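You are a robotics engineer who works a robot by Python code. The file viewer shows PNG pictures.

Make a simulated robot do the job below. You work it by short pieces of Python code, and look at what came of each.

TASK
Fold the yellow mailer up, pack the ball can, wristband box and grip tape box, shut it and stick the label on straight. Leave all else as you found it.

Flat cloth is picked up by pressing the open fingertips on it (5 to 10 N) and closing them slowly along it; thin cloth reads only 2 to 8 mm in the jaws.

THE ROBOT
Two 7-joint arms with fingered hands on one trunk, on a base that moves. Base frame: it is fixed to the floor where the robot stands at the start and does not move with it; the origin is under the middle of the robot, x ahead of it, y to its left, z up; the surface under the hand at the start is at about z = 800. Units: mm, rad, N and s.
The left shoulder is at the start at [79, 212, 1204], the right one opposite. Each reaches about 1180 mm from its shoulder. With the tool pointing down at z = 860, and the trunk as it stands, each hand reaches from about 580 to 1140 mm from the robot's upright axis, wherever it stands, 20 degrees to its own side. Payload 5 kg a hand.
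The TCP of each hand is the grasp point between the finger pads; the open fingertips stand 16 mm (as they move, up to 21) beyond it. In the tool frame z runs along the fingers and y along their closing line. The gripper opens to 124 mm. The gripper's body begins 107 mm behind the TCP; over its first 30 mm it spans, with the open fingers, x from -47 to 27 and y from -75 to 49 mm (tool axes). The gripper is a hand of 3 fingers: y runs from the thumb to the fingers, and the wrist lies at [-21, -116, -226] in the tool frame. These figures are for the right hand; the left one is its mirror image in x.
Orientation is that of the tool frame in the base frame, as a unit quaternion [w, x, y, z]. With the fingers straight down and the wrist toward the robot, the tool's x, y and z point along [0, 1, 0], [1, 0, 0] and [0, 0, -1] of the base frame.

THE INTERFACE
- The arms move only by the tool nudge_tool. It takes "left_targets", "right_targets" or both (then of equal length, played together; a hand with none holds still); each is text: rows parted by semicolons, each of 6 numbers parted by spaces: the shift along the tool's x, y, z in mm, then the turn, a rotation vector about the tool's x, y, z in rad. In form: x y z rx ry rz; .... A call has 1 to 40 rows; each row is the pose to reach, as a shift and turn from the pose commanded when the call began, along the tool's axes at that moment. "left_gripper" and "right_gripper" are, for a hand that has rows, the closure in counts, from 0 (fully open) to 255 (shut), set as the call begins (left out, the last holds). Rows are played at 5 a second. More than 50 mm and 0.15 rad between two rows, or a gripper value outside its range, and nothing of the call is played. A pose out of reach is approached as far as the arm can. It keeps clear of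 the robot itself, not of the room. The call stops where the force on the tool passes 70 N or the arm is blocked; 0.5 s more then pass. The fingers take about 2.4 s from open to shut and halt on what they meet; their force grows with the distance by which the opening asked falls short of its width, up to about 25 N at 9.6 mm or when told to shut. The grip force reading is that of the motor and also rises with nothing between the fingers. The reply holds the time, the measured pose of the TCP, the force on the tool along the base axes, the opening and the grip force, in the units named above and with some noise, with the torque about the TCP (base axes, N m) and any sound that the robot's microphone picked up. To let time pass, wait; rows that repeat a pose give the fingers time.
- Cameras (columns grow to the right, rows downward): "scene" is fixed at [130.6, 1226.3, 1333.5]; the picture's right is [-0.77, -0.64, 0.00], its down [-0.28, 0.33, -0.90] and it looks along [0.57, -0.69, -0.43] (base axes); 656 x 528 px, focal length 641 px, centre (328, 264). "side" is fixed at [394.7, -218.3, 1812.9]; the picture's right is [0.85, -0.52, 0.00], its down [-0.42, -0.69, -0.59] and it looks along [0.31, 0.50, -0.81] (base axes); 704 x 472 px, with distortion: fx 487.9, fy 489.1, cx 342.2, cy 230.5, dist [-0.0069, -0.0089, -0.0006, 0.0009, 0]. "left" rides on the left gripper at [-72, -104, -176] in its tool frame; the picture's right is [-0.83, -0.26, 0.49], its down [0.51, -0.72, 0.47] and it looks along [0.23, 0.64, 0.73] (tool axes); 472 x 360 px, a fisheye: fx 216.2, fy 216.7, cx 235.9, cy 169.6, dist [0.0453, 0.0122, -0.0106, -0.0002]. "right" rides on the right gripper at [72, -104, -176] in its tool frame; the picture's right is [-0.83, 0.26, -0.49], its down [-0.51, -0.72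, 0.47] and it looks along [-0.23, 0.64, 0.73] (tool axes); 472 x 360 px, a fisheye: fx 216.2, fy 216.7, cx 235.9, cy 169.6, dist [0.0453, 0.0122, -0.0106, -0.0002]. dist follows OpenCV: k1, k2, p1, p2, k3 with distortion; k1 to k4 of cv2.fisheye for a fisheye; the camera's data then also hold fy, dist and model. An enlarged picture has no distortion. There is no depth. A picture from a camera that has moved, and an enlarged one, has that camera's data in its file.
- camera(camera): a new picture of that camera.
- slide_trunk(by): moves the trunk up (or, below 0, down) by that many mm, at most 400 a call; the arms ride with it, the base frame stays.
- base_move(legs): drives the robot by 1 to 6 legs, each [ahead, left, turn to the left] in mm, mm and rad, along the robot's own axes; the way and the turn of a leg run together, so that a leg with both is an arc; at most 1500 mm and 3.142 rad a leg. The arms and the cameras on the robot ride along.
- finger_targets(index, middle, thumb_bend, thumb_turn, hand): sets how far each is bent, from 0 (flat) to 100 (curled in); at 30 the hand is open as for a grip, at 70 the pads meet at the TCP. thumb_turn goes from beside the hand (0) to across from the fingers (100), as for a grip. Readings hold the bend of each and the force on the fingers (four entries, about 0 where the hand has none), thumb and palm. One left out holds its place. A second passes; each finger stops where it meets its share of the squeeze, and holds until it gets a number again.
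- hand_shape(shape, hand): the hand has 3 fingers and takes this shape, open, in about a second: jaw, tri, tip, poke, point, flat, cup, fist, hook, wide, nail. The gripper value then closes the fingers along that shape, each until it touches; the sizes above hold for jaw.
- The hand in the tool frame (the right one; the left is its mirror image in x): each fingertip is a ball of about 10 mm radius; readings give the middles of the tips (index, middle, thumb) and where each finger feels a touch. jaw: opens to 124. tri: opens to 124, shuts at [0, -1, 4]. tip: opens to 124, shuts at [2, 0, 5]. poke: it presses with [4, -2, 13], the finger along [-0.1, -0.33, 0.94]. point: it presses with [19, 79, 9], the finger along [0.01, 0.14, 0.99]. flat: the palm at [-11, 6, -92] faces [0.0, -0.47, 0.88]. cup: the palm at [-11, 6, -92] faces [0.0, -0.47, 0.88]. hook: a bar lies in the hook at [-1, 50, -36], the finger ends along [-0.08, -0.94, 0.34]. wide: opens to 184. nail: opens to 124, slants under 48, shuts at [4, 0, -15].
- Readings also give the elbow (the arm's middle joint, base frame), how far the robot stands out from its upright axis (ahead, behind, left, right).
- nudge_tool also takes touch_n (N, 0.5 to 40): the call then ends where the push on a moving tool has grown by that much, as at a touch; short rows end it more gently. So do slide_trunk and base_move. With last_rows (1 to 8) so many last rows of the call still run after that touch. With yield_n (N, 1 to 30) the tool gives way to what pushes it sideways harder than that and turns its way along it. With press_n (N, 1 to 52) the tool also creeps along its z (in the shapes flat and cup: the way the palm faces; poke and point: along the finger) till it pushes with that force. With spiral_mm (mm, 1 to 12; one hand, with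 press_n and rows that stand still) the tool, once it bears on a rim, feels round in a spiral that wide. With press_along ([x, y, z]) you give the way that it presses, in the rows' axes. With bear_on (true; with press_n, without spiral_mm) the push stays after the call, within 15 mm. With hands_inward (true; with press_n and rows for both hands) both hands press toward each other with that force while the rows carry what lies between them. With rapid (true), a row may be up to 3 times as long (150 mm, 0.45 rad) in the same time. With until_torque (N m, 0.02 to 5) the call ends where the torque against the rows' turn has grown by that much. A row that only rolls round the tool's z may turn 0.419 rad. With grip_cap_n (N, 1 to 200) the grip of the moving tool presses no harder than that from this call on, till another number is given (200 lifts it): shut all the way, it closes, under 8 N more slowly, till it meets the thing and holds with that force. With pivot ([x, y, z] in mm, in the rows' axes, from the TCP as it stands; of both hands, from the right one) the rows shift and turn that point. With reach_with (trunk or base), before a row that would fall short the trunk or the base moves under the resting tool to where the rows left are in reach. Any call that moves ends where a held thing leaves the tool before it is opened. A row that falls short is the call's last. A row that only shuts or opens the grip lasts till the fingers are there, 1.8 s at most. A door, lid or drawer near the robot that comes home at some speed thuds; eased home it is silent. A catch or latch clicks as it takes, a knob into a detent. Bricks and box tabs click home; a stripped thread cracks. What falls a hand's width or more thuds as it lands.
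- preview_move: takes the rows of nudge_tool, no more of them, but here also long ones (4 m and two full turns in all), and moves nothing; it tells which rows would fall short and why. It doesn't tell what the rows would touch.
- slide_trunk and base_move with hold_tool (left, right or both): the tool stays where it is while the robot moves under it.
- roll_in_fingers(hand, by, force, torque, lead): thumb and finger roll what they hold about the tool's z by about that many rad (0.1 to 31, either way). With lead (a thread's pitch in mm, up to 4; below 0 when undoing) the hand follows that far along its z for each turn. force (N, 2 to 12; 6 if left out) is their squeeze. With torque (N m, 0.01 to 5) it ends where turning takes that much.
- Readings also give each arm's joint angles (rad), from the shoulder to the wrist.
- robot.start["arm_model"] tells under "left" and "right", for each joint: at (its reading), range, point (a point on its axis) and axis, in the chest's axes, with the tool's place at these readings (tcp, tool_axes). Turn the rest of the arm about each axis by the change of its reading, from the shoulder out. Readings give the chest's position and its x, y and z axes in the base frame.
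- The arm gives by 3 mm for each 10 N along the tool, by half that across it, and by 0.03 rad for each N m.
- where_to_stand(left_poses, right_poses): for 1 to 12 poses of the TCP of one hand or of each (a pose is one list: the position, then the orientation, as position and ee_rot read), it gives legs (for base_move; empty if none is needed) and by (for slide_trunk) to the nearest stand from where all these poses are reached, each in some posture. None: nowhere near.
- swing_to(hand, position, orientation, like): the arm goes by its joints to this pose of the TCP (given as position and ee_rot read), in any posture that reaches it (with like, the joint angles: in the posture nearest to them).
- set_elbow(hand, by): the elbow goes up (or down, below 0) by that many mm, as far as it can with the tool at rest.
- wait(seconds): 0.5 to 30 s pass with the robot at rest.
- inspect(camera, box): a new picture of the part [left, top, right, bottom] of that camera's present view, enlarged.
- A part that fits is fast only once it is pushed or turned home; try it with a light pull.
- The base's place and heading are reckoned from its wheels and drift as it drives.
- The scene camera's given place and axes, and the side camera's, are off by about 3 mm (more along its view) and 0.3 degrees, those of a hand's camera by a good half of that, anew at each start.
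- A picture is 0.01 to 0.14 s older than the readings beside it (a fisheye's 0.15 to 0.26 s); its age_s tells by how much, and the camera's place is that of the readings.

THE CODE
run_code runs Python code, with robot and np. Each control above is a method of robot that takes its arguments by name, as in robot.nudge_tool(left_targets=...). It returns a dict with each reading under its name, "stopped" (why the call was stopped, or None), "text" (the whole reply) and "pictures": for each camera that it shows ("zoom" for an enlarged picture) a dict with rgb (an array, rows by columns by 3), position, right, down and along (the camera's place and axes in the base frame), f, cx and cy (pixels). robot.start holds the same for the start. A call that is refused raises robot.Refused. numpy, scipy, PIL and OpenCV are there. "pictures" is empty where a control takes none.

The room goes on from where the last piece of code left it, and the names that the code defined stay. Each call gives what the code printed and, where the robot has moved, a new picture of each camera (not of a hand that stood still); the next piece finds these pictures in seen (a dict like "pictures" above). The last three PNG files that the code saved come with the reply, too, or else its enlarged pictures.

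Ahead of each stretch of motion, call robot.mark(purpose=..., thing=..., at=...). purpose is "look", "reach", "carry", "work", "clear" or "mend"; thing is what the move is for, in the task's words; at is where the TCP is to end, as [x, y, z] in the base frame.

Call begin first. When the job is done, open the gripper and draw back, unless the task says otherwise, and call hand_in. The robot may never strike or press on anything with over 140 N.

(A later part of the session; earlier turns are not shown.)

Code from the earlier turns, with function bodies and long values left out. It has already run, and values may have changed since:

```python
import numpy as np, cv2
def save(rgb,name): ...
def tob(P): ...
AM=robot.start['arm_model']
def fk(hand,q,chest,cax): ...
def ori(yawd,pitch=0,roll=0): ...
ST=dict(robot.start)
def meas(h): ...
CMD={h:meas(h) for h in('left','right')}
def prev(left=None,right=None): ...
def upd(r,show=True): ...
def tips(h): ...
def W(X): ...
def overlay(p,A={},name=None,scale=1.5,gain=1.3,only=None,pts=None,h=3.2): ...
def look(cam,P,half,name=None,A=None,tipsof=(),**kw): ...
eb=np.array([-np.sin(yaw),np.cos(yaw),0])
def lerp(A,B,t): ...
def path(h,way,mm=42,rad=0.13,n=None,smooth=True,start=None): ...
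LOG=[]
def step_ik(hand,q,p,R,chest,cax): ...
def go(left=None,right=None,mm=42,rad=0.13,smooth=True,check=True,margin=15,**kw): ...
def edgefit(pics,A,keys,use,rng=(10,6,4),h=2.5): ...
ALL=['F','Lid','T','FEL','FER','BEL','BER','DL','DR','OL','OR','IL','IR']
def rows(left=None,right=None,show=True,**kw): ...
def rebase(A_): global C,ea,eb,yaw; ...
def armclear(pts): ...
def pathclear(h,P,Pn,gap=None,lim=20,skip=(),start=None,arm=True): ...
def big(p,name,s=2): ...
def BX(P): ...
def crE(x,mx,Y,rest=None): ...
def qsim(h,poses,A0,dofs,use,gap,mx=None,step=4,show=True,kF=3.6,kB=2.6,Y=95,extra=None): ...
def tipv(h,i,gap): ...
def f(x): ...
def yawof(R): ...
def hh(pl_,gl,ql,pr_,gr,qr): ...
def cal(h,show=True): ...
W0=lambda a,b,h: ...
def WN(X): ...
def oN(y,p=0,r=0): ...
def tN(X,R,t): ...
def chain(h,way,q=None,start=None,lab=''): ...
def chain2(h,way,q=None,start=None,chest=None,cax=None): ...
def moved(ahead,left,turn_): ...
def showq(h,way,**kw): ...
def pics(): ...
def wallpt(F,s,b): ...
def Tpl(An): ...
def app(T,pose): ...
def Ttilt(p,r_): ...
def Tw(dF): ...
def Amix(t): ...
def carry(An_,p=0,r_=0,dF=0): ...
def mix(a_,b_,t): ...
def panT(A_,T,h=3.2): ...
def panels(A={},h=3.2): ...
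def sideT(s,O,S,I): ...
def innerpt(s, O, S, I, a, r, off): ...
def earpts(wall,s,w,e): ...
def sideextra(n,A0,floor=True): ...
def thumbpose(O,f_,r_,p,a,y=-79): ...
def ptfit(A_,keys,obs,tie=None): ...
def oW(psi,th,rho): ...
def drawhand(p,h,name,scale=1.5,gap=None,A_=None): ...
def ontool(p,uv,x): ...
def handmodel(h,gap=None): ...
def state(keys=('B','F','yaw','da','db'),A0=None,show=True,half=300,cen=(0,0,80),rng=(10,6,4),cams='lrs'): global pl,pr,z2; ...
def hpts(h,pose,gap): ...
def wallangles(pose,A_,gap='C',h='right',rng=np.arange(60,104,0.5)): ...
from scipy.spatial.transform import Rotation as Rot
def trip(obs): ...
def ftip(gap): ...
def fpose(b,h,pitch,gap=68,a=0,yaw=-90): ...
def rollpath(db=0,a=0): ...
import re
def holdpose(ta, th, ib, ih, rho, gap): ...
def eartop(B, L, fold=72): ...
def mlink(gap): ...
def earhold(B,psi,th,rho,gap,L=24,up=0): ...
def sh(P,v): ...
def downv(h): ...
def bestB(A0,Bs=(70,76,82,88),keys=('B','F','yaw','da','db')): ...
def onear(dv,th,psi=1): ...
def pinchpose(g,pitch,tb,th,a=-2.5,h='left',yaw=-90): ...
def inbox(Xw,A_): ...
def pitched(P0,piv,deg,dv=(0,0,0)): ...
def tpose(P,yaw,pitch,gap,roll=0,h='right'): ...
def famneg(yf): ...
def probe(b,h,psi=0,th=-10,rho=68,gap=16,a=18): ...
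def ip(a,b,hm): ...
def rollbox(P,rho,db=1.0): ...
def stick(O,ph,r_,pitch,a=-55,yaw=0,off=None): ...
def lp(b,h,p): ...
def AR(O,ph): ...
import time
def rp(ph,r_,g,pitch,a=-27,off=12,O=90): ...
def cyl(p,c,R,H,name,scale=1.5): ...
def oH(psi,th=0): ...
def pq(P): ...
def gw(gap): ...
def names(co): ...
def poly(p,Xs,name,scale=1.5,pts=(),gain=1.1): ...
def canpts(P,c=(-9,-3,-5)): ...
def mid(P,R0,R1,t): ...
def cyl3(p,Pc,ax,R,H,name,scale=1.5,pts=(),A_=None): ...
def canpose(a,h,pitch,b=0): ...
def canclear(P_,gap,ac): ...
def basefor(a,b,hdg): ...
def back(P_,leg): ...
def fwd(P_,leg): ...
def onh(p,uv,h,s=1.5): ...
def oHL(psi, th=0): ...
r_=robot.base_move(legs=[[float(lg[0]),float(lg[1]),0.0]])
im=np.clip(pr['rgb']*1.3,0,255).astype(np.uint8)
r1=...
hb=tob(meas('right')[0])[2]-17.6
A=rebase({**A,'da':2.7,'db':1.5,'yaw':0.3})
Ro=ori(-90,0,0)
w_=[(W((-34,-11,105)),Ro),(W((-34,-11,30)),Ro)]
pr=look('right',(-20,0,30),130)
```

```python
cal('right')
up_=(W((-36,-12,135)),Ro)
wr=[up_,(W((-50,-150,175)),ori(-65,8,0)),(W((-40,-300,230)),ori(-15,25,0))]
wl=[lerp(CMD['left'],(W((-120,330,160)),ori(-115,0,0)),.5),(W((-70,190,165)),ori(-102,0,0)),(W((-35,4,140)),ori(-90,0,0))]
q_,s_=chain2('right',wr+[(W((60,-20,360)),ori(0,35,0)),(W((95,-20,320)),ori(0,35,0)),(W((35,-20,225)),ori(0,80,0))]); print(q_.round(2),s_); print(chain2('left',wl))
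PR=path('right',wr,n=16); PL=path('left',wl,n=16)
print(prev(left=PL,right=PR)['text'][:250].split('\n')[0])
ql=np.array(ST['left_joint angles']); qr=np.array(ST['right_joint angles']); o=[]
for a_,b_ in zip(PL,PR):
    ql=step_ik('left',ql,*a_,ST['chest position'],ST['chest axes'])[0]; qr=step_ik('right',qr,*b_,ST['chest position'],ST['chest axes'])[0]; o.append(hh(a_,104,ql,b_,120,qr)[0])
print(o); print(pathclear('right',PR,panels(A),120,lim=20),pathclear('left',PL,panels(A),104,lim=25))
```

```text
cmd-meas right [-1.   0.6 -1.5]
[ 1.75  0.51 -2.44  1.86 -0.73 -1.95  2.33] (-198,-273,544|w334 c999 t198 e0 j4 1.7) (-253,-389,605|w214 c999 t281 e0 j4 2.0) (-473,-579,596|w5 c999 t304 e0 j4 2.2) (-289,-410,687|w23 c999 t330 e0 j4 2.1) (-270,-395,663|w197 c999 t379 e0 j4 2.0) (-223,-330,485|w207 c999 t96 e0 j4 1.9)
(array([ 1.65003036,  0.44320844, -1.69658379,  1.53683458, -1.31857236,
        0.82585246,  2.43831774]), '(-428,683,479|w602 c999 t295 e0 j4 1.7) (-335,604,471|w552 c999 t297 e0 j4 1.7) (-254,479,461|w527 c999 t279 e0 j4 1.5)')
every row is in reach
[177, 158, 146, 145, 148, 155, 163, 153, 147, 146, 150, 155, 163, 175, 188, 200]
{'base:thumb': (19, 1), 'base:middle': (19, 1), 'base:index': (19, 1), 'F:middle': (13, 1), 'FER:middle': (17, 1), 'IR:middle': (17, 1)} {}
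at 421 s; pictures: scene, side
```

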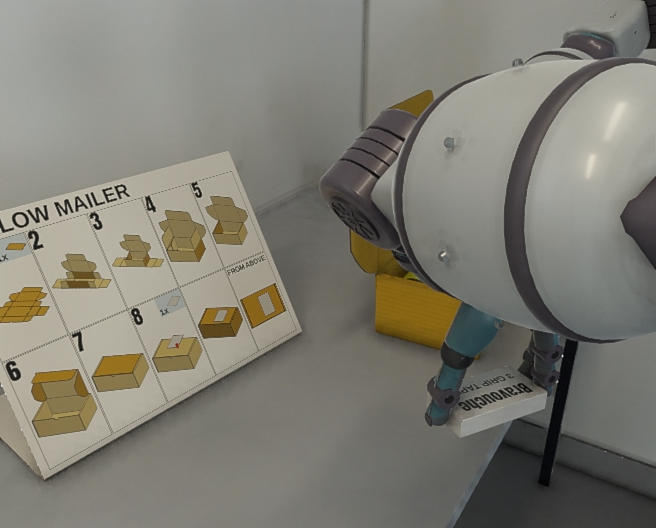

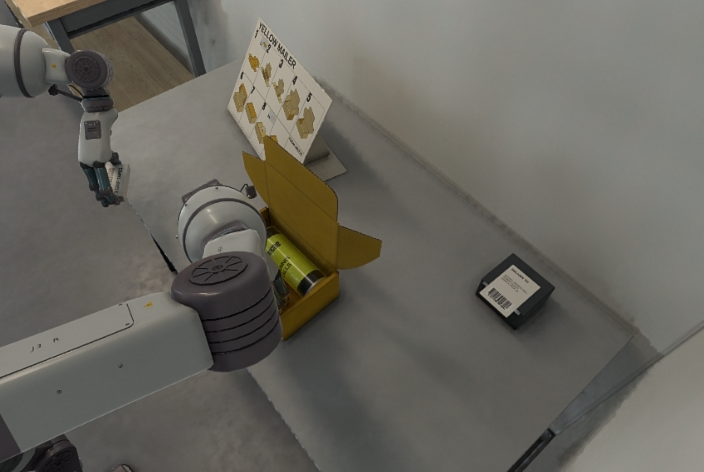

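```python
def swivel(h,q,P_,sgn=-1,n=200):
    ch,cax=ST['chest position'],ST['chest axes']; rng=np.array(AM[h]['range']); out=[]; last=None
    for i in range(n):
        pp,RR_,pts,ax=fk(h,q,ch,cax); J=np.array([np.r_[np.cross(ax[k],pp-pts[k])/1000,ax[k]*0.3] for k in range(7)]).T
        nv=np.linalg.svd(J)[2][-1]
        if last is None:
            if (fk(h,q+nv*1e-3,ch,cax)[2][3][2]-pts[3][2])*sgn<0: nv=-nv
        elif nv@last<0: nv=-nv
        last=nv; q2=q+nv*0.04
        if (q2<rng[:,0]+.03).any() or (q2>rng[:,1]-.03).any(): break
        q,e,pts=step_ik(h,q2,*P_,ch,cax); out.append((q.copy(),tob(pts[3]),armclear(pts)))
        if len(out)>3 and (out[-1][1][2]-out[-2][1][2])*sgn<0: break
    return out
for P_ in[(W((-36,-12,150)),ori(-60,10,0)),(W((-30,-60,170)),ori(-40,15,0)),(W((-20,-30,200)),ori(-20,25,0))]:
    q_,s_=chain2('right',[up_,P_]); o=swivel('right',q_,P_)
    print(s_); print('   ',[(*e.round().astype(int).tolist(),c_['wall']) for q,e,c_ in o[::12]],o[-1][0].round(2),o[-1][1].round(),min(c_['wall'] for q,e,c_ in o))
```

```text
(-198,-273,544|w334 c999 t198 e0 j4 1.7) (-196,-261,584|w338 c999 t272 e0 j4 1.8)
    [(-198, -266, 577, 342), (-212, -304, 488, 302)] [ 1.68  0.48 -1.81  1.84  0.86 -1.97  2.46] [-216. -308.  473.] 298
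(-198,-273,544|w334 c999 t198 e0 j4 1.7) (-221,-319,622|w286 c999 t276 e0 j4 2.0)
    [(-222, -325, 615, 281), (-240, -372, 526, 232), (-265, -393, 440, 209), (-296, -393, 359, 207)] [ 1.32  0.68 -1.4   2.03  0.3  -1.97  1.87] [-296. -393.  359.] 205
(-198,-273,544|w334 c999 t198 e0 j4 1.7) (-223,-303,660|w302 c999 t277 e0 j4 2.1)
    [(-224, -310, 653, 296), (-240, -372, 563, 232), (-266, -405, 475, 196), (-298, -416, 390, 184), (-337, -405, 308, 191), (-383, -371, 228, 222), (-437, -309, 155, 281), (-493, -215, 101, 371), (-544, -96, 81, 433)] [ 0.43 -0.08 -0.26  2.13 -0.62 -1.37  0.47] [-548.  -86.   81.] 184
at 421 s; pictures: none, as the robot has not moved
```

```python
robot.mark(purpose='clear',thing='wristband box',at=[float(v) for v in W((-30,-30,200))])
rows(right=[CMD['right']]*2,right_gripper=gw(122),show=False); print(ST['right_finger_gap'],ST['right_finger forces'],ST['right_fingertips'])
wr=[(W((-36,-12,128)),Ro),(W((-35,-30,200)),ori(-20,25,0))]
print(pathclear('right',path('right',wr),panels(A),122,lim=12))
go(right=wr,mm=30,rad=0.13)
print(ST['right_joint angles'])
time.sleep(0.3); pr=look('right',(-20,0,30),150); overlay(pr,A,'a1.png',scale=2,pts=tips('right'))
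```

```text
116.2 [0.0, 0.1, 0.0, 0.0, 0.1, 0.0] [[9.3, 68.2, 5.4], [-16.5, 71.7, 4.8], [-0.2, -71.3, 2.2]]
{}
t 426.8 stopped: None ["right joints allow a turn about the tool's z of: [0.873, -1.571]", 'stops so far: 1']
  l tcp [-161.1  402.2  150.6] F [ 0.8  0.3 -0.2] gap 108.0 ff [6.1, 8.4, 0.1, 0.0, 14.3, 0.0] elb [-449.  693.  483.] 
     tips [[-200.4, 359.8, 143.2], [-182.0, 346.2, 145.2], [-124.1, 452.2, 145.6]]
  r tcp [-34.2 -30.4 199.6] F [-0.3 -0.  -0.4] gap 116.3 ff [0.0, 0.0, 0.0, 0.0, 0.1, 0.1] elb [-235. -354.  599.] 
     tips [[29.6, -44.0, 223.9], [23.2, -68.7, 225.4], [-94.3, -8.9, 167.7]]
[2.012, 0.571, -2.253, 2.164, 0.431, -1.634, 2.265]
at 427 s; pictures: scene, right, side, a1.png
```

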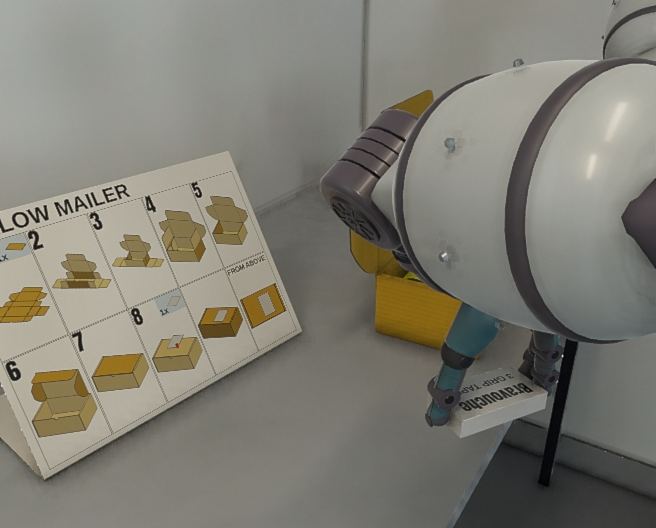

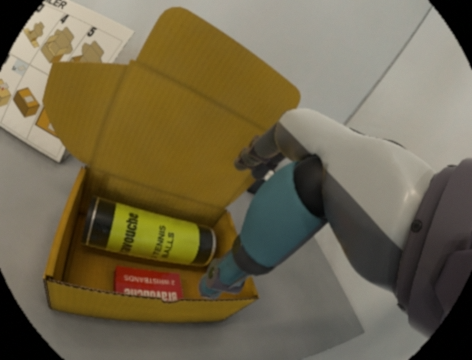

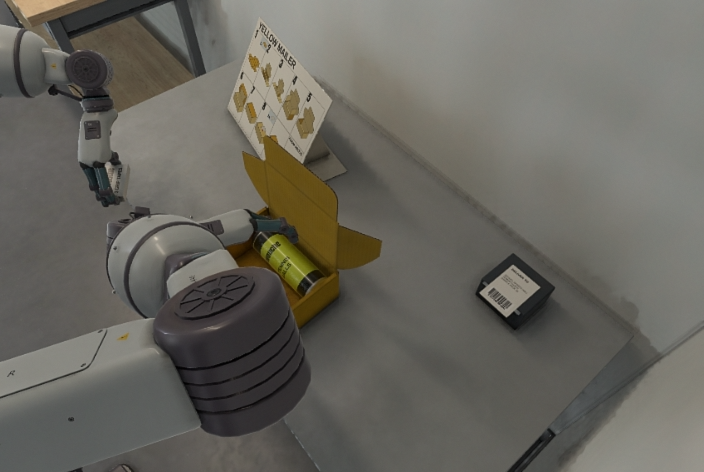

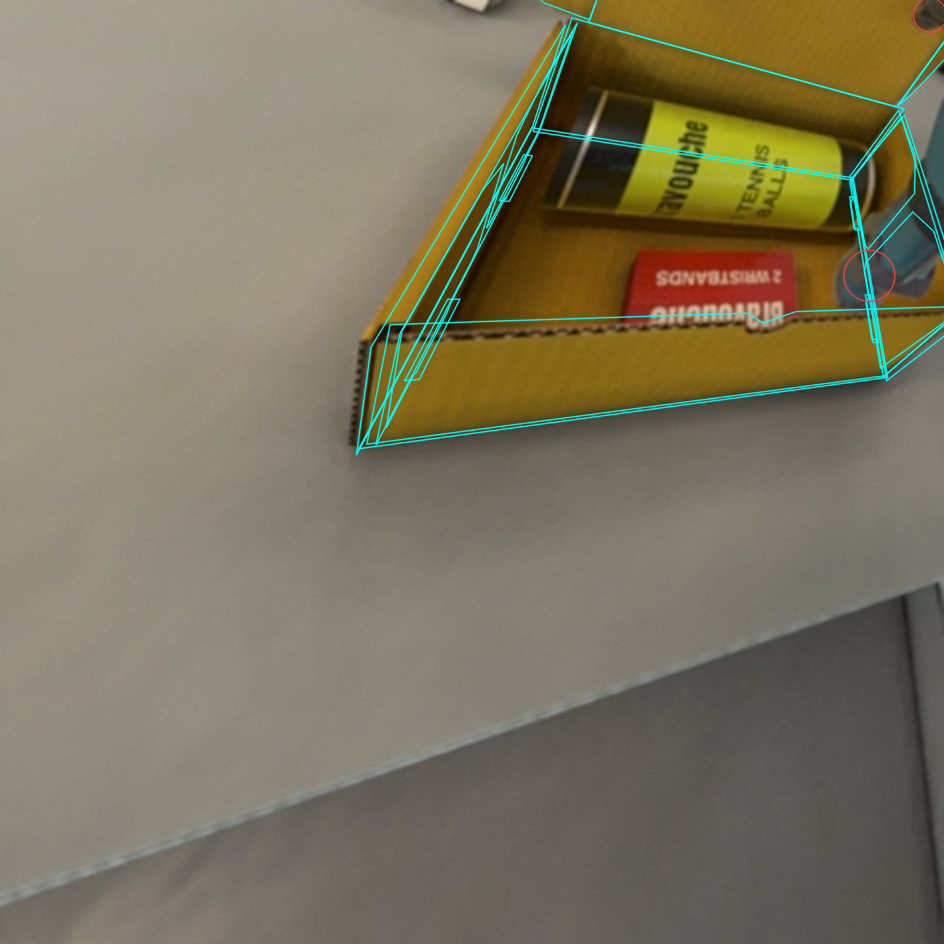

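```python
print([onh(pr,uv,27,2).round(0) for uv in[(639,252),(793,254)]])
o=swivel('right',np.array(ST['right_joint angles']),meas('right')); print(min(c_['wall'] for q,e,c_ in o),o[-1][1].round())
robot.mark(purpose='clear',thing='right elbow, away from the wall',at=[float(v) for v in meas('right')[0]])
r_=robot.set_elbow(hand='right',by=-460); upd(r_); LOG.append(r_['text']); cal('right'); print(ST['right_joint angles'])
wr=[(W((-25,-290,240)),ori(-20,35,0))]
wl=[(W((-70,190,165)),ori(-102,0,0)),(W((-35,0,140)),ori(-90,0,0))]
print(chain2('right',wr),chain2('left',wl))
PR=path('right',wr,n=14); PL=path('left',wl,n=14)
print(prev(left=PL,right=PR)['text'][:250].split('\n')[0])
ql=np.array(ST['left_joint angles']); qr=np.array(ST['right_joint angles']); o=[]
for a_,b_ in zip(PL,PR):
    ql=step_ik('left',ql,*a_,ST['chest position'],ST['chest axes'])[0]; qr=step_ik('right',qr,*b_,ST['chest position'],ST['chest axes'])[0]; o.append(hh(a_,104,ql,b_,120,qr)[0])
print(o); print(pathclear('right',PR,panels(A),116,lim=25),pathclear('left',PL,panels(A),104,lim=25))
```

```text
[array([-13.,  49.,  27.]), array([-10., -48.,  27.])]
182 [-558.  -91.   79.]
Traceback (most recent call last):
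  File "code251", line 4, in <module>
    r_=robot.set_elbow(hand='right',by=-460); upd(r_); LOG.append(r_['text']); cal('right'); print(ST['right_joint angles'])
Refused: -460 is not a number from -400 to 400
at 427 s; pictures: none, as the robot has not moved
```

```python
r_=robot.set_elbow(hand='right',by=-400); upd(r_); LOG.append(r_['text']); cal('right'); print(ST['right_joint angles'])
wr=[(W((-5,-250,230)),ori(-30,40,0))]
wl=[(W((-70,190,165)),ori(-102,0,0)),(W((-35,0,140)),ori(-90,0,0))]
print(chain2('right',wr),chain2('left',wl))
PR=path('right',wr,n=14); PL=path('left',wl,n=14)
print(prev(left=PL,right=PR)['text'][:250].split('\n')[0])
def both(PL,PR,gl,gr):
    ql=np.array(ST['left_joint angles']); qr=np.array(ST['right_joint angles']); o=[]
    for a_,b_ in zip(PL,PR):
        ql=step_ik('left',ql,*a_,ST['chest position'],ST['chest axes'])[0]; qr=step_ik('right',qr,*b_,ST['chest position'],ST['chest axes'])[0]; o.append(hh(a_,gl,ql,b_,gr,qr)[0])
    return o
print(both(PL,PR,104,116)); print(pathclear('right',PR,panels(A),116,lim=25),pathclear('left',PL,panels(A),104,lim=25))
```

```text
t 430.4 stopped: None ['stops so far: 1']
  l tcp [-160.1  401.2  151.3] F [0.1 0.2 0.2] gap 108.0 ff [6.1, 8.5, 0.0, 0.1, 14.6, 0.1] elb [-449.  693.  483.] 
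     tips [[-199.5, 358.8, 143.9], [-181.1, 345.2, 145.9], [-123.4, 451.4, 146.9]]
  r tcp [-33.2 -31.6 199.3] F [-0.1 -0.4  0.5] gap 116.3 ff [0.1, 0.1, 0.0, 0.1, 0.0, 0.1] elb [-401. -362.  206.] 
     tips [[30.6, -45.4, 223.5], [24.1, -70.1, 225.0], [-93.3, -9.9, 167.5]]
cmd-meas right [-2.2  2.3  1. ]
[0.829, 0.569, -0.888, 2.162, -0.237, -1.745, 1.21]
(array([ 0.69499025,  0.92962382, -0.74795751,  2.17197387, -0.35521655,
       -1.54220443,  1.40277416]), '(-487,-500,279|w85 c999 t239 e0 j4 2.2)') (array([ 1.65047823,  0.4339976 , -1.69777558,  1.52788301, -1.31606921,
        0.82516944,  2.43820097]), '(-336,603,471|w552 c999 t293 e0 j4 1.6) (-253,475,461|w527 c999 t279 e0 j4 1.5)')
every row is in reach
[213, 198, 184, 172, 161, 152, 145, 139, 130, 118, 109, 100, 94, 89]
{} {}
at 430 s; pictures: scene, side
```

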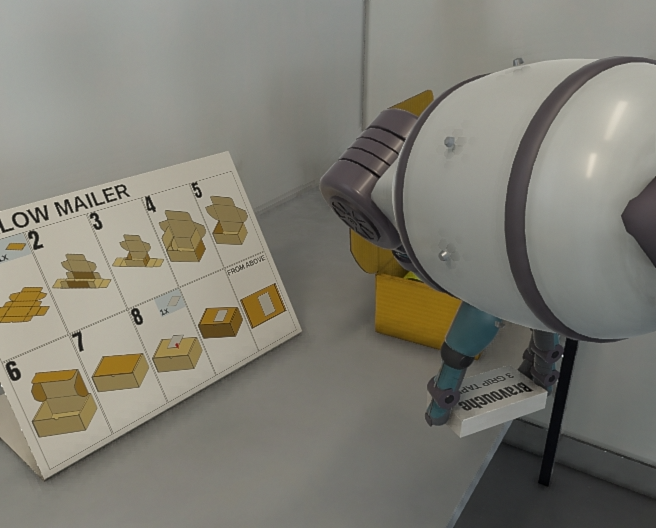

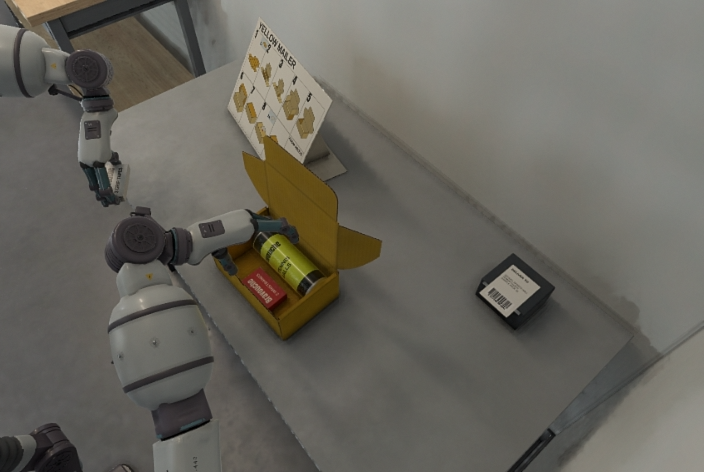

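```python
def hinge(A_=None):
    B_=np.radians((A_ or A)['B']); return np.array([81.7+99.3*np.cos(B_),1.6+99.3*np.sin(B_)])
def lidpt(lam,u,b,n):
    l=np.radians(lam); H_=hinge(); return np.array([H_[0]-u*np.sin(l)-n*np.cos(l),b,H_[1]+u*np.cos(l)-n*np.sin(l)])
def tuckpt(lam,T_,r,b,n=0):
    t=np.radians(T_); return lidpt(lam,158+r*np.cos(t)-n*np.sin(t),b,r*np.sin(t)+n*np.cos(t))
def flappt(s,lam,D_,u,w,off=0):
    d=np.radians(D_); return lidpt(lam,u,s*(117+w*np.cos(d)+off*np.sin(d)),w*np.sin(d)-off*np.cos(d))
def pinchat(P_,R_,back_=0): return (W(P_)-R_@np.array([0,0,4.5+back_]),R_)
def tuckP(T_,p,lam=-4.6,r=67,back_=0): return pinchat(tuckpt(lam,T_,r,-10),ori(0,p,0),back_)
def flapP(s,D_,psi,lam=-4.6,u=103,w=75,back_=0,th=0):
    R_=oH(psi) if s<0 else oHL(-psi)
    R_=Rot.from_rotvec(eb*np.radians(th)).as_matrix()@R_
    return pinchat(flappt(s,lam,D_,u,w),R_,back_)
seqT=[tuckP(0,28,back_=50),tuckP(0,28),tuckP(40,50),tuckP(80,70),tuckP(120,90),tuckP(100,85,back_=50)]
seqF=[(W((10,-200,215)),oH(60)),flapP(-1,-43,105,back_=50),flapP(-1,-43,105),flapP(-1,0,80),flapP(-1,45,50),flapP(-1,93,22),flapP(-1,91,22,lam=38)]
park=(W((-5,-250,230)),ori(-30,40,0))
o=swivel('right',np.array(ST['right_joint angles']),meas('right'))
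for nm,q0 in(('now',np.array(ST['right_joint angles'])),('lower',[x_[0] for x_ in o if x_[1][2]<115][0])):
    q_,s_=chain2('right',[park]+seqT+seqF,q=q0); print(nm,q_.round(2),s_)
```

```text
now [ 0.1   0.31 -0.3   1.97 -1.16 -0.72  2.93] (-487,-500,279|w85 c999 t239 e0 j4 2.2) (-314,-374,310|w99 c999 t268 e0 j4 2.0) (-323,-371,294|w224 c999 t262 e0 j4 2.0) (-395,-400,241|w191 c999 t248 e0 j4 2.1) (-461,-398,193|w187 c999 t177 e0 j4 2.0) (-467,-370,170|w196 c999 t57 e0 j4 1.7) (-502,-398,172|w186 c999 t89 e0 j4 2.0) (-618,-489,218|w57 c999 t131 e0 j4 1.9) (-292,-352,322|w85 c999 t119 e0 j4 0.4) (-330,-375,289|w178 c999 t119 e0 j4 0.7) (-489,-472,244|w112 c999 t120 e0 j4 1.4) (-598,-449,183|w103 c999 t119 e0 j4 1.9) (-619,-286,89|w156 c999 t130 e0 j4 2.0) (-692,-278,86|w289 c999 t89 e0 j4 2.0)
lower [ 0.04 -0.03 -0.03  1.97 -1.13 -0.38  2.63] (-547,-386,148|w194 c999 t220 e0 j4 2.2) (-338,-278,217|w206 c999 t205 e0 j4 2.0) (-352,-279,204|w317 c999 t204 e0 j4 2.0) (-452,-304,145|w283 c999 t210 e0 j4 2.1) (-564,-262,91|w284 c999 t168 e0 j4 2.0) (-552,-283,99|w297 c999 t57 e0 j4 1.7) (-615,-276,86|w296 c999 t89 e0 j4 2.0) (-618,-488,217|w86 c999 t131 e0 j4 1.9) (-291,-358,331|w70 c999 t119 e0 j4 0.4) (-326,-388,307|w175 c999 t119 e0 j4 0.7) (-480,-491,272|w93 c999 t120 e0 j4 1.4) (-607,-425,162|w88 c999 t124 e0 j4 1.9) (-652,-174,66|w199 c999 t130 e0 j4 2.0) (-729,-127,69|w409 c999 t89 e0 j4 2.0)
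at 430 s; pictures: none, as the robot has not moved
```

```python
wr=[(W((10,-240,225)),ori(-38,40,0))]
print(chain2('right',wr)); PR=path('right',wr,n=14); print(both(PL,PR,104,116)[-1],pathclear('right',PR,panels(A),116,lim=25))
robot.mark(purpose='carry',thing='grip tape box',at=[float(v) for v in W((-36,0,45))])
rows(left=PL,right=PR)
time.sleep(0.3); pl=look('left',(-20,0,50),160); overlay(pl,A,'a1.png',scale=2,pts=tips('left'))
pr=look('right',(-10,0,90),170); overlay(pr,A,'a2.png',scale=2,pts=tips('left')); print(ST['left_fingertips'])
```

```text
(array([ 0.75798587,  0.813585  , -0.78192082,  2.09249689, -0.42094593,
       -1.6882579 ,  1.38299243]), '(-453,-459,252|w128 c999 t235 e0 j4 2.1)')
45 {}
t 434.3 stopped: None ["left joints allow a turn about the tool's z of: [3.491, -0.175]", "right joints allow a turn about the tool's z of: [2.443, -5.411]", 'stops so far: 1']
  l tcp [-34.9  -2.6 141. ] F [-1.2  0.5 -0.3] gap 108.0 ff [6.0, 8.6, 0.0, 0.0, 14.5, 0.0] elb [-254.  475.  456.] 
     tips [[-44.4, -59.3, 133.6], [-19.6, -60.4, 135.7], [-33.8, 59.6, 136.7]]
  r tcp [  12.  -241.4  225.4] F [ 0.   0.2 -0.7] gap 116.3 ff [0.0, 0.1, 0.0, 0.1, 0.0, 0.0] elb [-454. -458.  251.] 
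     tips [[61.6, -268.9, 265.9], [47.4, -290.1, 267.9], [-29.9, -208.7, 177.8]]
[[-9.5, 56.7, 7.4], [15.3, 57.8, 5.4], [1.0, -62.2, 4.3]]
at 434 s; pictures: scene, right, left, side, a1.png, a2.png
```

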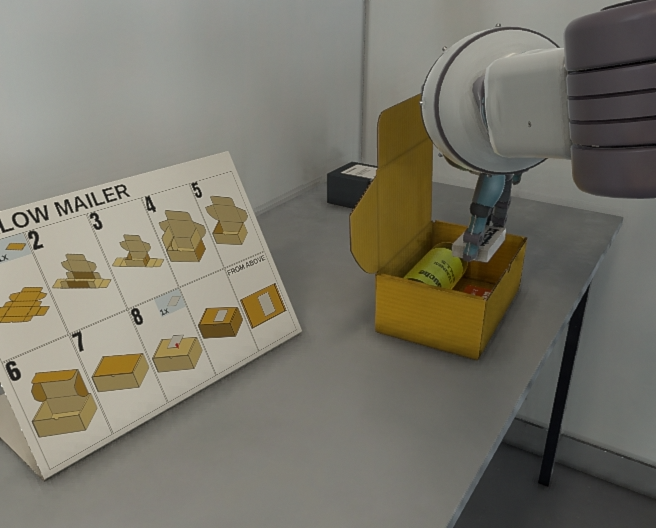

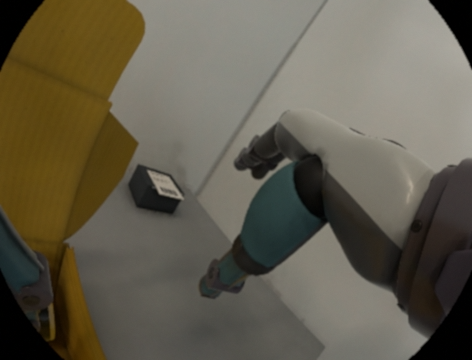

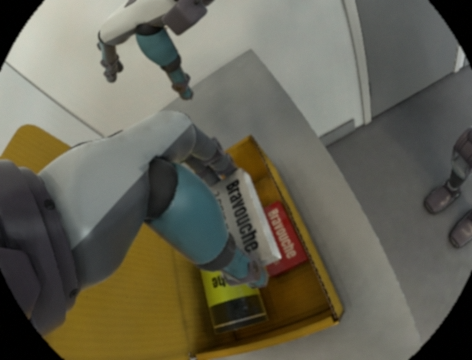

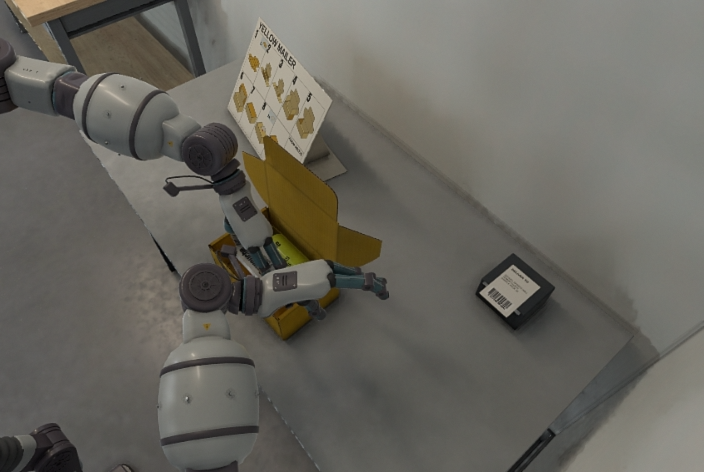

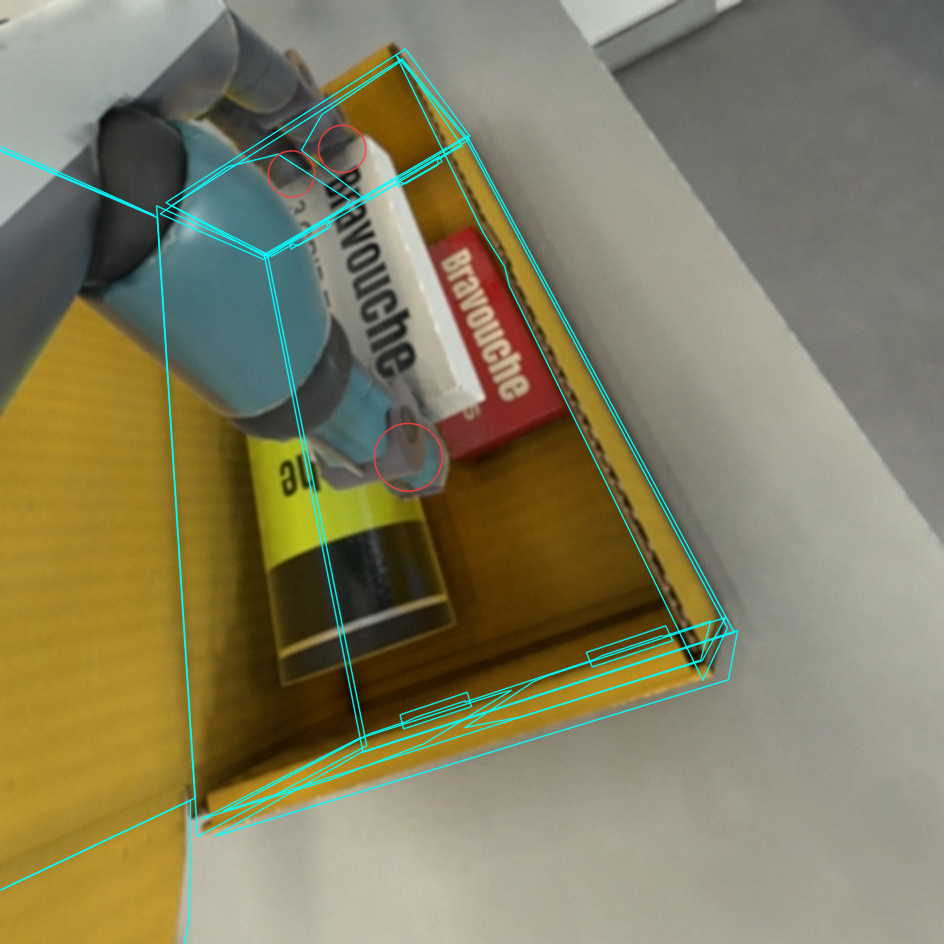

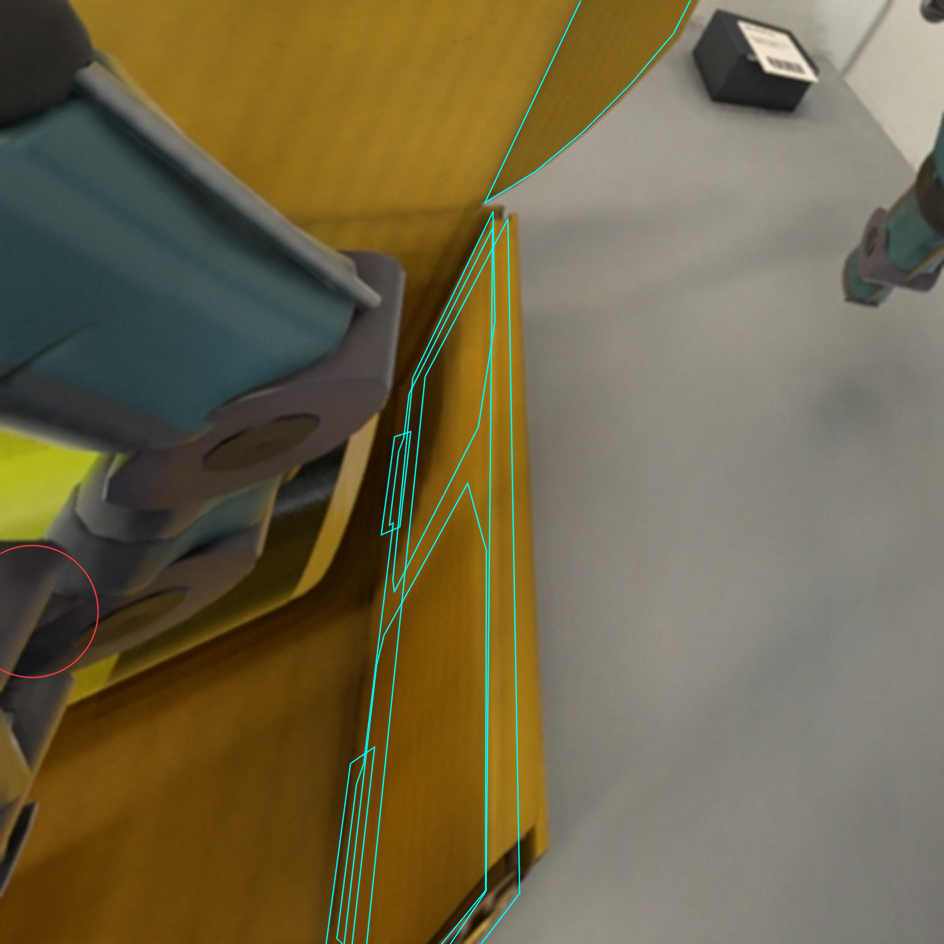

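```python
hb=tob(meas('left')[0])[2]-18
print('red',[onh(pl,uv,27,2).round(0) for uv in[(472,226),(563,396),(465,445)]])
print('tape',[onh(pl,uv,hb+h_,2).round(0) for uv,h_ in[((457,390),21),((485,398),0),((364,133),21),((385,150),0)]])
w_=[(W((-37,-3,105)),Ro),(W((-38,-3,53)),Ro)]
PL=path('left',w_,mm=15); print(both(PL,[CMD['right']]*len(PL),104,116),pathclear('left',PL,panels(A),122,lim=20))
```

```text
red [array([-63., -56.,  27.]), array([-67.,  38.,  27.]), array([-17.,  40.,  27.])]
tape [array([-57.,  51., 144.]), array([-59.,  50., 123.]), array([-59., -51., 144.]), array([-59., -55., 123.])]
[54, 64, 74, 85, 96, 108] {'F:index': (11, 6), 'F:thumb': (18, 6)}
at 434 s; pictures: none, as the robot has not moved
```

```python
w_=[(W((-37,-4,105)),Ro),(W((-39,-6,53)),Ro)]
go(left=w_,mm=20,show=False); print(ST['stopped'],ST['left_force'],tob(meas('left')[0]))
if not ST['stopped'] and np.linalg.norm(ST['left_force'])<4:
    go(left=[(W((-39,-6,39)),Ro)],mm=4,touch_n=2.5)
time.sleep(0.3); pl=look('left',(-20,0,40),130); overlay(pl,A,'a1.png',scale=2,pts=tips('left'))
```

```text
None [0.0, -0.3, -0.7] [-40.16155745  -6.99062491  53.9       ]
t 438.0 stopped: stopped in row 4 (left hand): the force on the tool changed by as much as was asked; the commanded pose now lies on the row's line, as far along as the tool got ["left joints allow a turn about the tool's z of: [2.269, -0.349]", 'stops so far: 1', "stopped in row 4 (left hand): the force on the tool changed by as much as was asked; the commanded pose now lies on the row's line, as far along as the tool got"]
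  l tcp [-39.3  -8.1  44.8] F [-0.3 -0.3  0.6] gap 107.0 ff [5.2, 9.4, 0.0, 0.1, 14.8, 0.1] elb [-262.  454.  409.] 
     tips [[-47.3, -65.1, 38.7], [-23.6, -64.4, 39.7], [-39.5, 54.9, 40.8]]
  r tcp [  12.  -241.1  225.5] F [-0.3 -0.5  0.9] gap 116.3 ff [0.0, 0.1, 0.0, 0.0, 0.0, 0.0] elb [-454. -458.  251.] 
     tips [[61.5, -268.7, 266.0], [47.4, -289.9, 268.0], [-30.0, -208.5, 177.9]]
at 438 s; pictures: scene, left, side, a1.png
```

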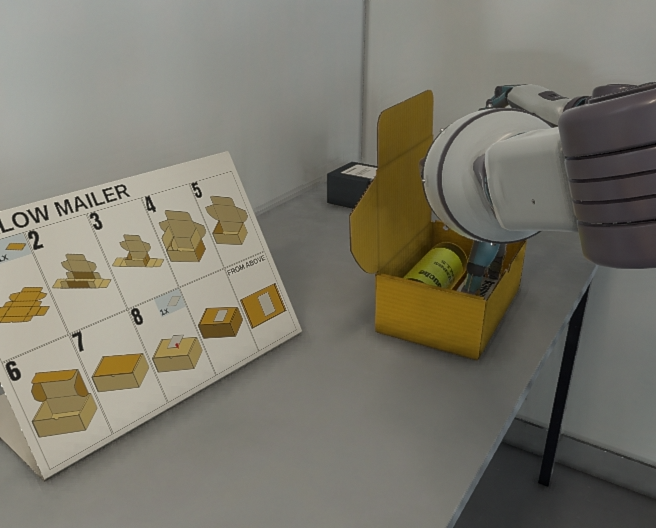

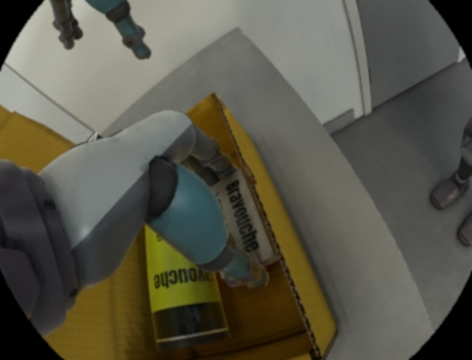

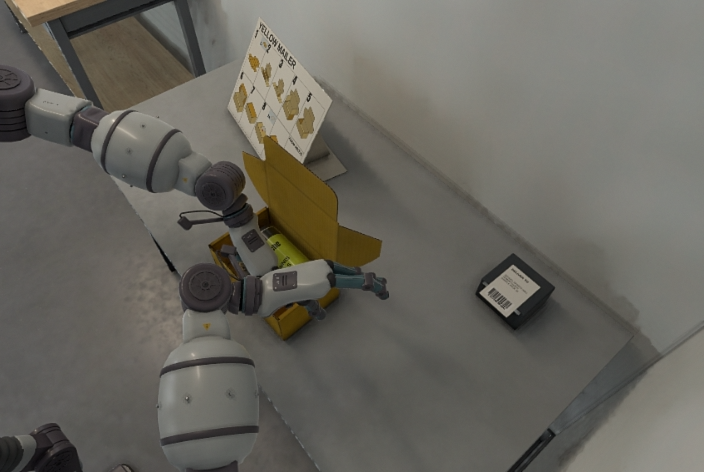

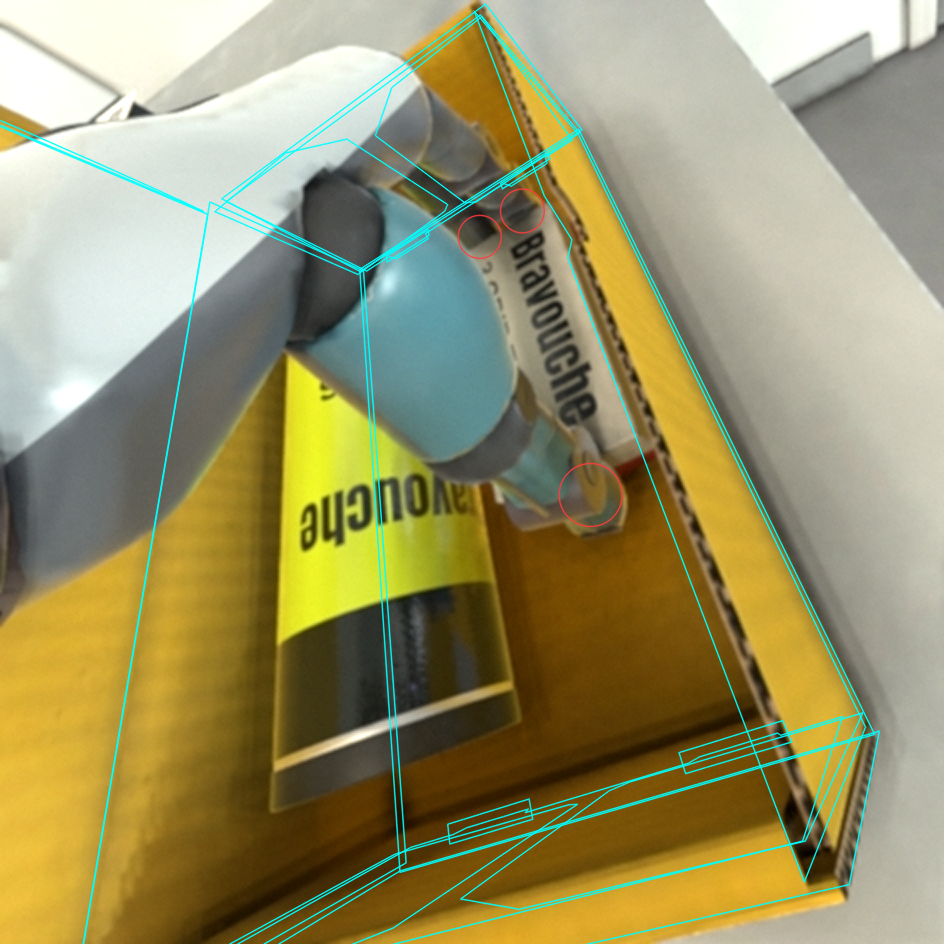

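```python
cal('left')
LF0=flapP(1,0,70,back_=55)
wl1=[(W((-38,-6,135)),Ro)]
wl2=[lerp((W((-30,190,185)),Ro),(W((-30,190,185)),LF0[1]),.5),LF0]
wr2=[(W((-10,-150,315)),ori(-20,36,0)),(W((25,-30,385)),ori(0,30,0)),tuckP(0,28,back_=48)]
print(chain2('left',wl1+wl2),chain2('right',wr2))
n=16; PL=path('left',wl2,n=n,start=wl1[0]); PR=path('right',wr2,n=n)
print(prev(left=path('left',wl1,n=4)+PL,right=[CMD['right']]*4+PR)['text'][:250].split('\n')[0])
print(both(path('left',wl1,n=4)+PL,[CMD['right']]*4+PR,110,100))
print(pathclear('left',PL,panels(A),110,lim=25,start=wl1[0]),pathclear('left',PL[8:],panels(A),50,lim=25,start=PL[7],arm=False),pathclear('right',PR,panels(A),50,lim=25),pathclear('right',PR[:4],panels(A),116,lim=25))
showq('left',wl1+wl2)
```

```text
cmd-meas left [ 0.5  1.3 -1.1]
(array([ 0.73931515,  0.75446635, -0.75918338,  1.59413659, -0.06689107,
        0.10823299,  2.50108131]), '(-253,471,456|w530 c999 t213 e0 j4 1.5) (-438,649,358|w530 c999 t210 e0 j4 1.6) (-509,602,233|w598 c999 t124 e0 j4 1.6)') (array([ 1.1378206 ,  0.60140445, -0.77082916,  2.02911959,  0.19228234,
       -1.46076771,  0.9131646 ]), '(-424,-460,277|w126 c999 t253 e0 j4 2.3) (-342,-404,303|w143 c999 t277 e0 j4 2.2) (-316,-371,305|w209 c999 t269 e0 j4 2.0)')
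every row is in reach
[95, 77, 60, 44, 73, 105, 138, 173, 202, 221, 237, 250, 259, 267, 275, 283, 283, 271, 259, 249]
{'IL:thumb': (25, 3), 'DL:middle': (-1, 12), 'DL:index': (-1, 13)} {'DL:middle': (17, 4), 'DL:index': (17, 6)} {} {}
   [-38.  -6. 135.] [ 1.64  0.43 -1.69  1.53 -1.33  0.82  2.45] e0 elb [-254.  472.  456.] {'tab': 213, 'wall': 530, 'board': 262}
   [-30. 190. 185.] [ 1.18  0.9  -1.24  1.6  -0.62  0.62  2.38] e0 elb [-438.  649.  359.] {'tab': 210, 'wall': 530, 'board': 271}
   [ 77. 248. 203.] [ 0.74  0.75 -0.76  1.59 -0.07  0.11  2.5 ] e0 elb [-510.  602.  234.] {'tab': 124, 'wall': 598, 'board': 327}
at 438 s; pictures: scene, side
```

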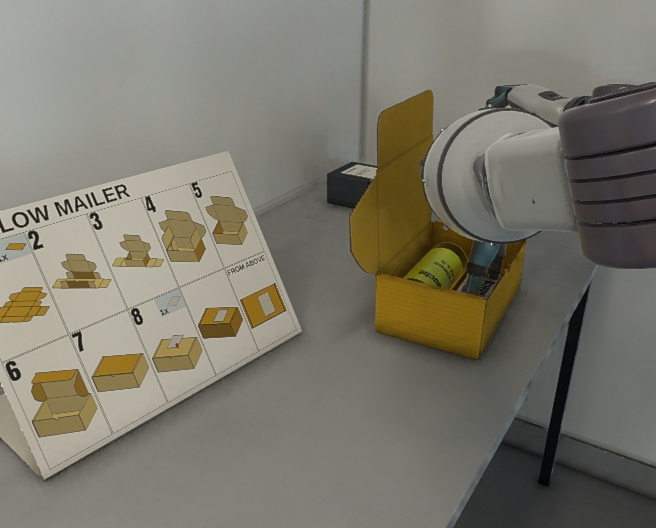

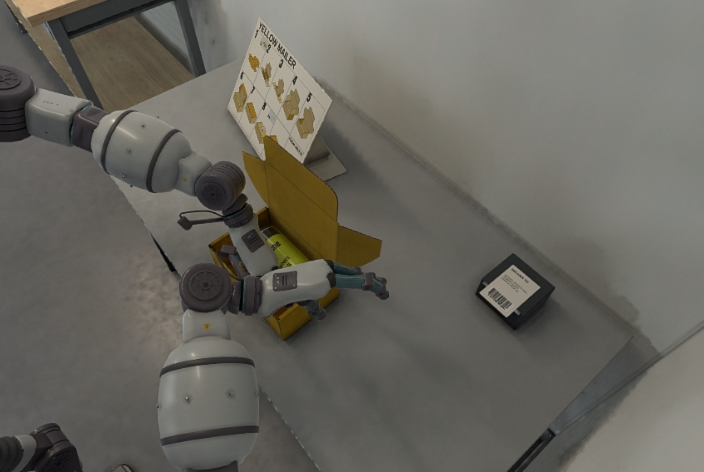

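```python
wl2=[lerp((W((-20,235,190)),Ro),(W((-20,235,190)),LF0[1]),.6),LF0]
PL=path('left',wl2,n=n,start=wl1[0]); print(pathclear('left',PL[5:],panels(A),50,lim=25,start=PL[4],arm=False),pathclear('left',PL[:6],panels(A),120,lim=25,start=wl1[0],arm=False))
seqL=[flapP(1,0,70),flapP(1,45,48),flapP(1,93,22),flapP(1,91,22,lam=38)]
q_,s_=chain2('left',wl1+wl2+seqL); print(q_.round(2),s_); print(prev(left=path('left',wl1+wl2+seqL,mm=45,rad=.14))['text'][:200].split('\n')[0])
robot.mark(purpose='clear',thing='grip tape box',at=[float(v) for v in wl1[0][0]])
rows(left=[CMD['left']]*2+path('left',wl1,n=4),left_gripper=gw(126),show=False); print(ST['left_finger_gap'],ST['left_finger forces'],ST['stopped'])
robot.mark(purpose='reach',thing='tuck flap (right hand) and left dust flap (left hand) of the yellow mailer',at=[float(v) for v in wr2[-1][0]])
go(left=wl2,right=wr2,mm=30,rad=0.11,left_gripper=gw(46),right_gripper=gw(46))
time.sleep(0.3)
r1=state(keys=('B','Lid','T','DL','DR','yaw','da','db'),A0=A,cams='rl',cen=(20,0,150))
```

```text
{} {'IL:thumb': (22, 3), 'FEL:thumb': (24, 3), 'OL:thumb': (22, 3)}
[ 0.05 -0.37 -0.15  1.84 -1.59 -0.27  2.75] (-253,471,456|w530 c999 t213 e0 j4 1.5) (-472,662,343|w529 c999 t185 e0 j4 1.6) (-509,603,234|w613 c999 t124 e0 j4 1.6) (-482,571,220|w591 c999 t121 e0 j4 1.6) (-595,434,99|w624 c999 t124 e0 j4 1.9) (-666,118,94|w676 c999 t137 e0 j4 1.9) (-733,101,103|w665 c999 t95 e0 j4 1.8)
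every row is in reach
126.3 [0.1, 0.1, 0.0, 0.1, 0.0, 0.0] None
t 446.2 stopped: None ["left joints allow a turn about the tool's z of: [6.109, -0.873]", "right joints allow a turn about the tool's z of: [0.873, -4.189]", 'stops so far: 1']
  l tcp [ 76.6 248.1 202.7] F [ 0.  -0.3  0.6] gap 44.9 ff [0.0, 0.0, 0.0, 0.1, 0.1, 0.0] elb [-508.  606.  234.] 
     tips [[109.8, 254.6, 210.4], [109.3, 254.4, 186.6], [45.8, 233.3, 202.9]]
  r tcp [ 84.2  -8.8 371.5] F [-0.2 -0.3 -0.2] gap 46.2 ff [0.1, 0.1, 0.0, 0.0, 0.0, 0.0] elb [-314. -372.  307.] 
     tips [[115.1, -0.3, 382.4], [115.4, -23.2, 383.0], [56.7, -9.2, 351.5]]
fit {'B': 87.37, 'Lid': -0.46, 'T': 1.97, 'DL': 1.01, 'DR': -38.88, 'yaw': 0.7, 'da': 4.36, 'db': 1.5} 240 med 0.7
at 446 s; pictures: scene, right, left, side, a1.png, a3.png, a2.png
```

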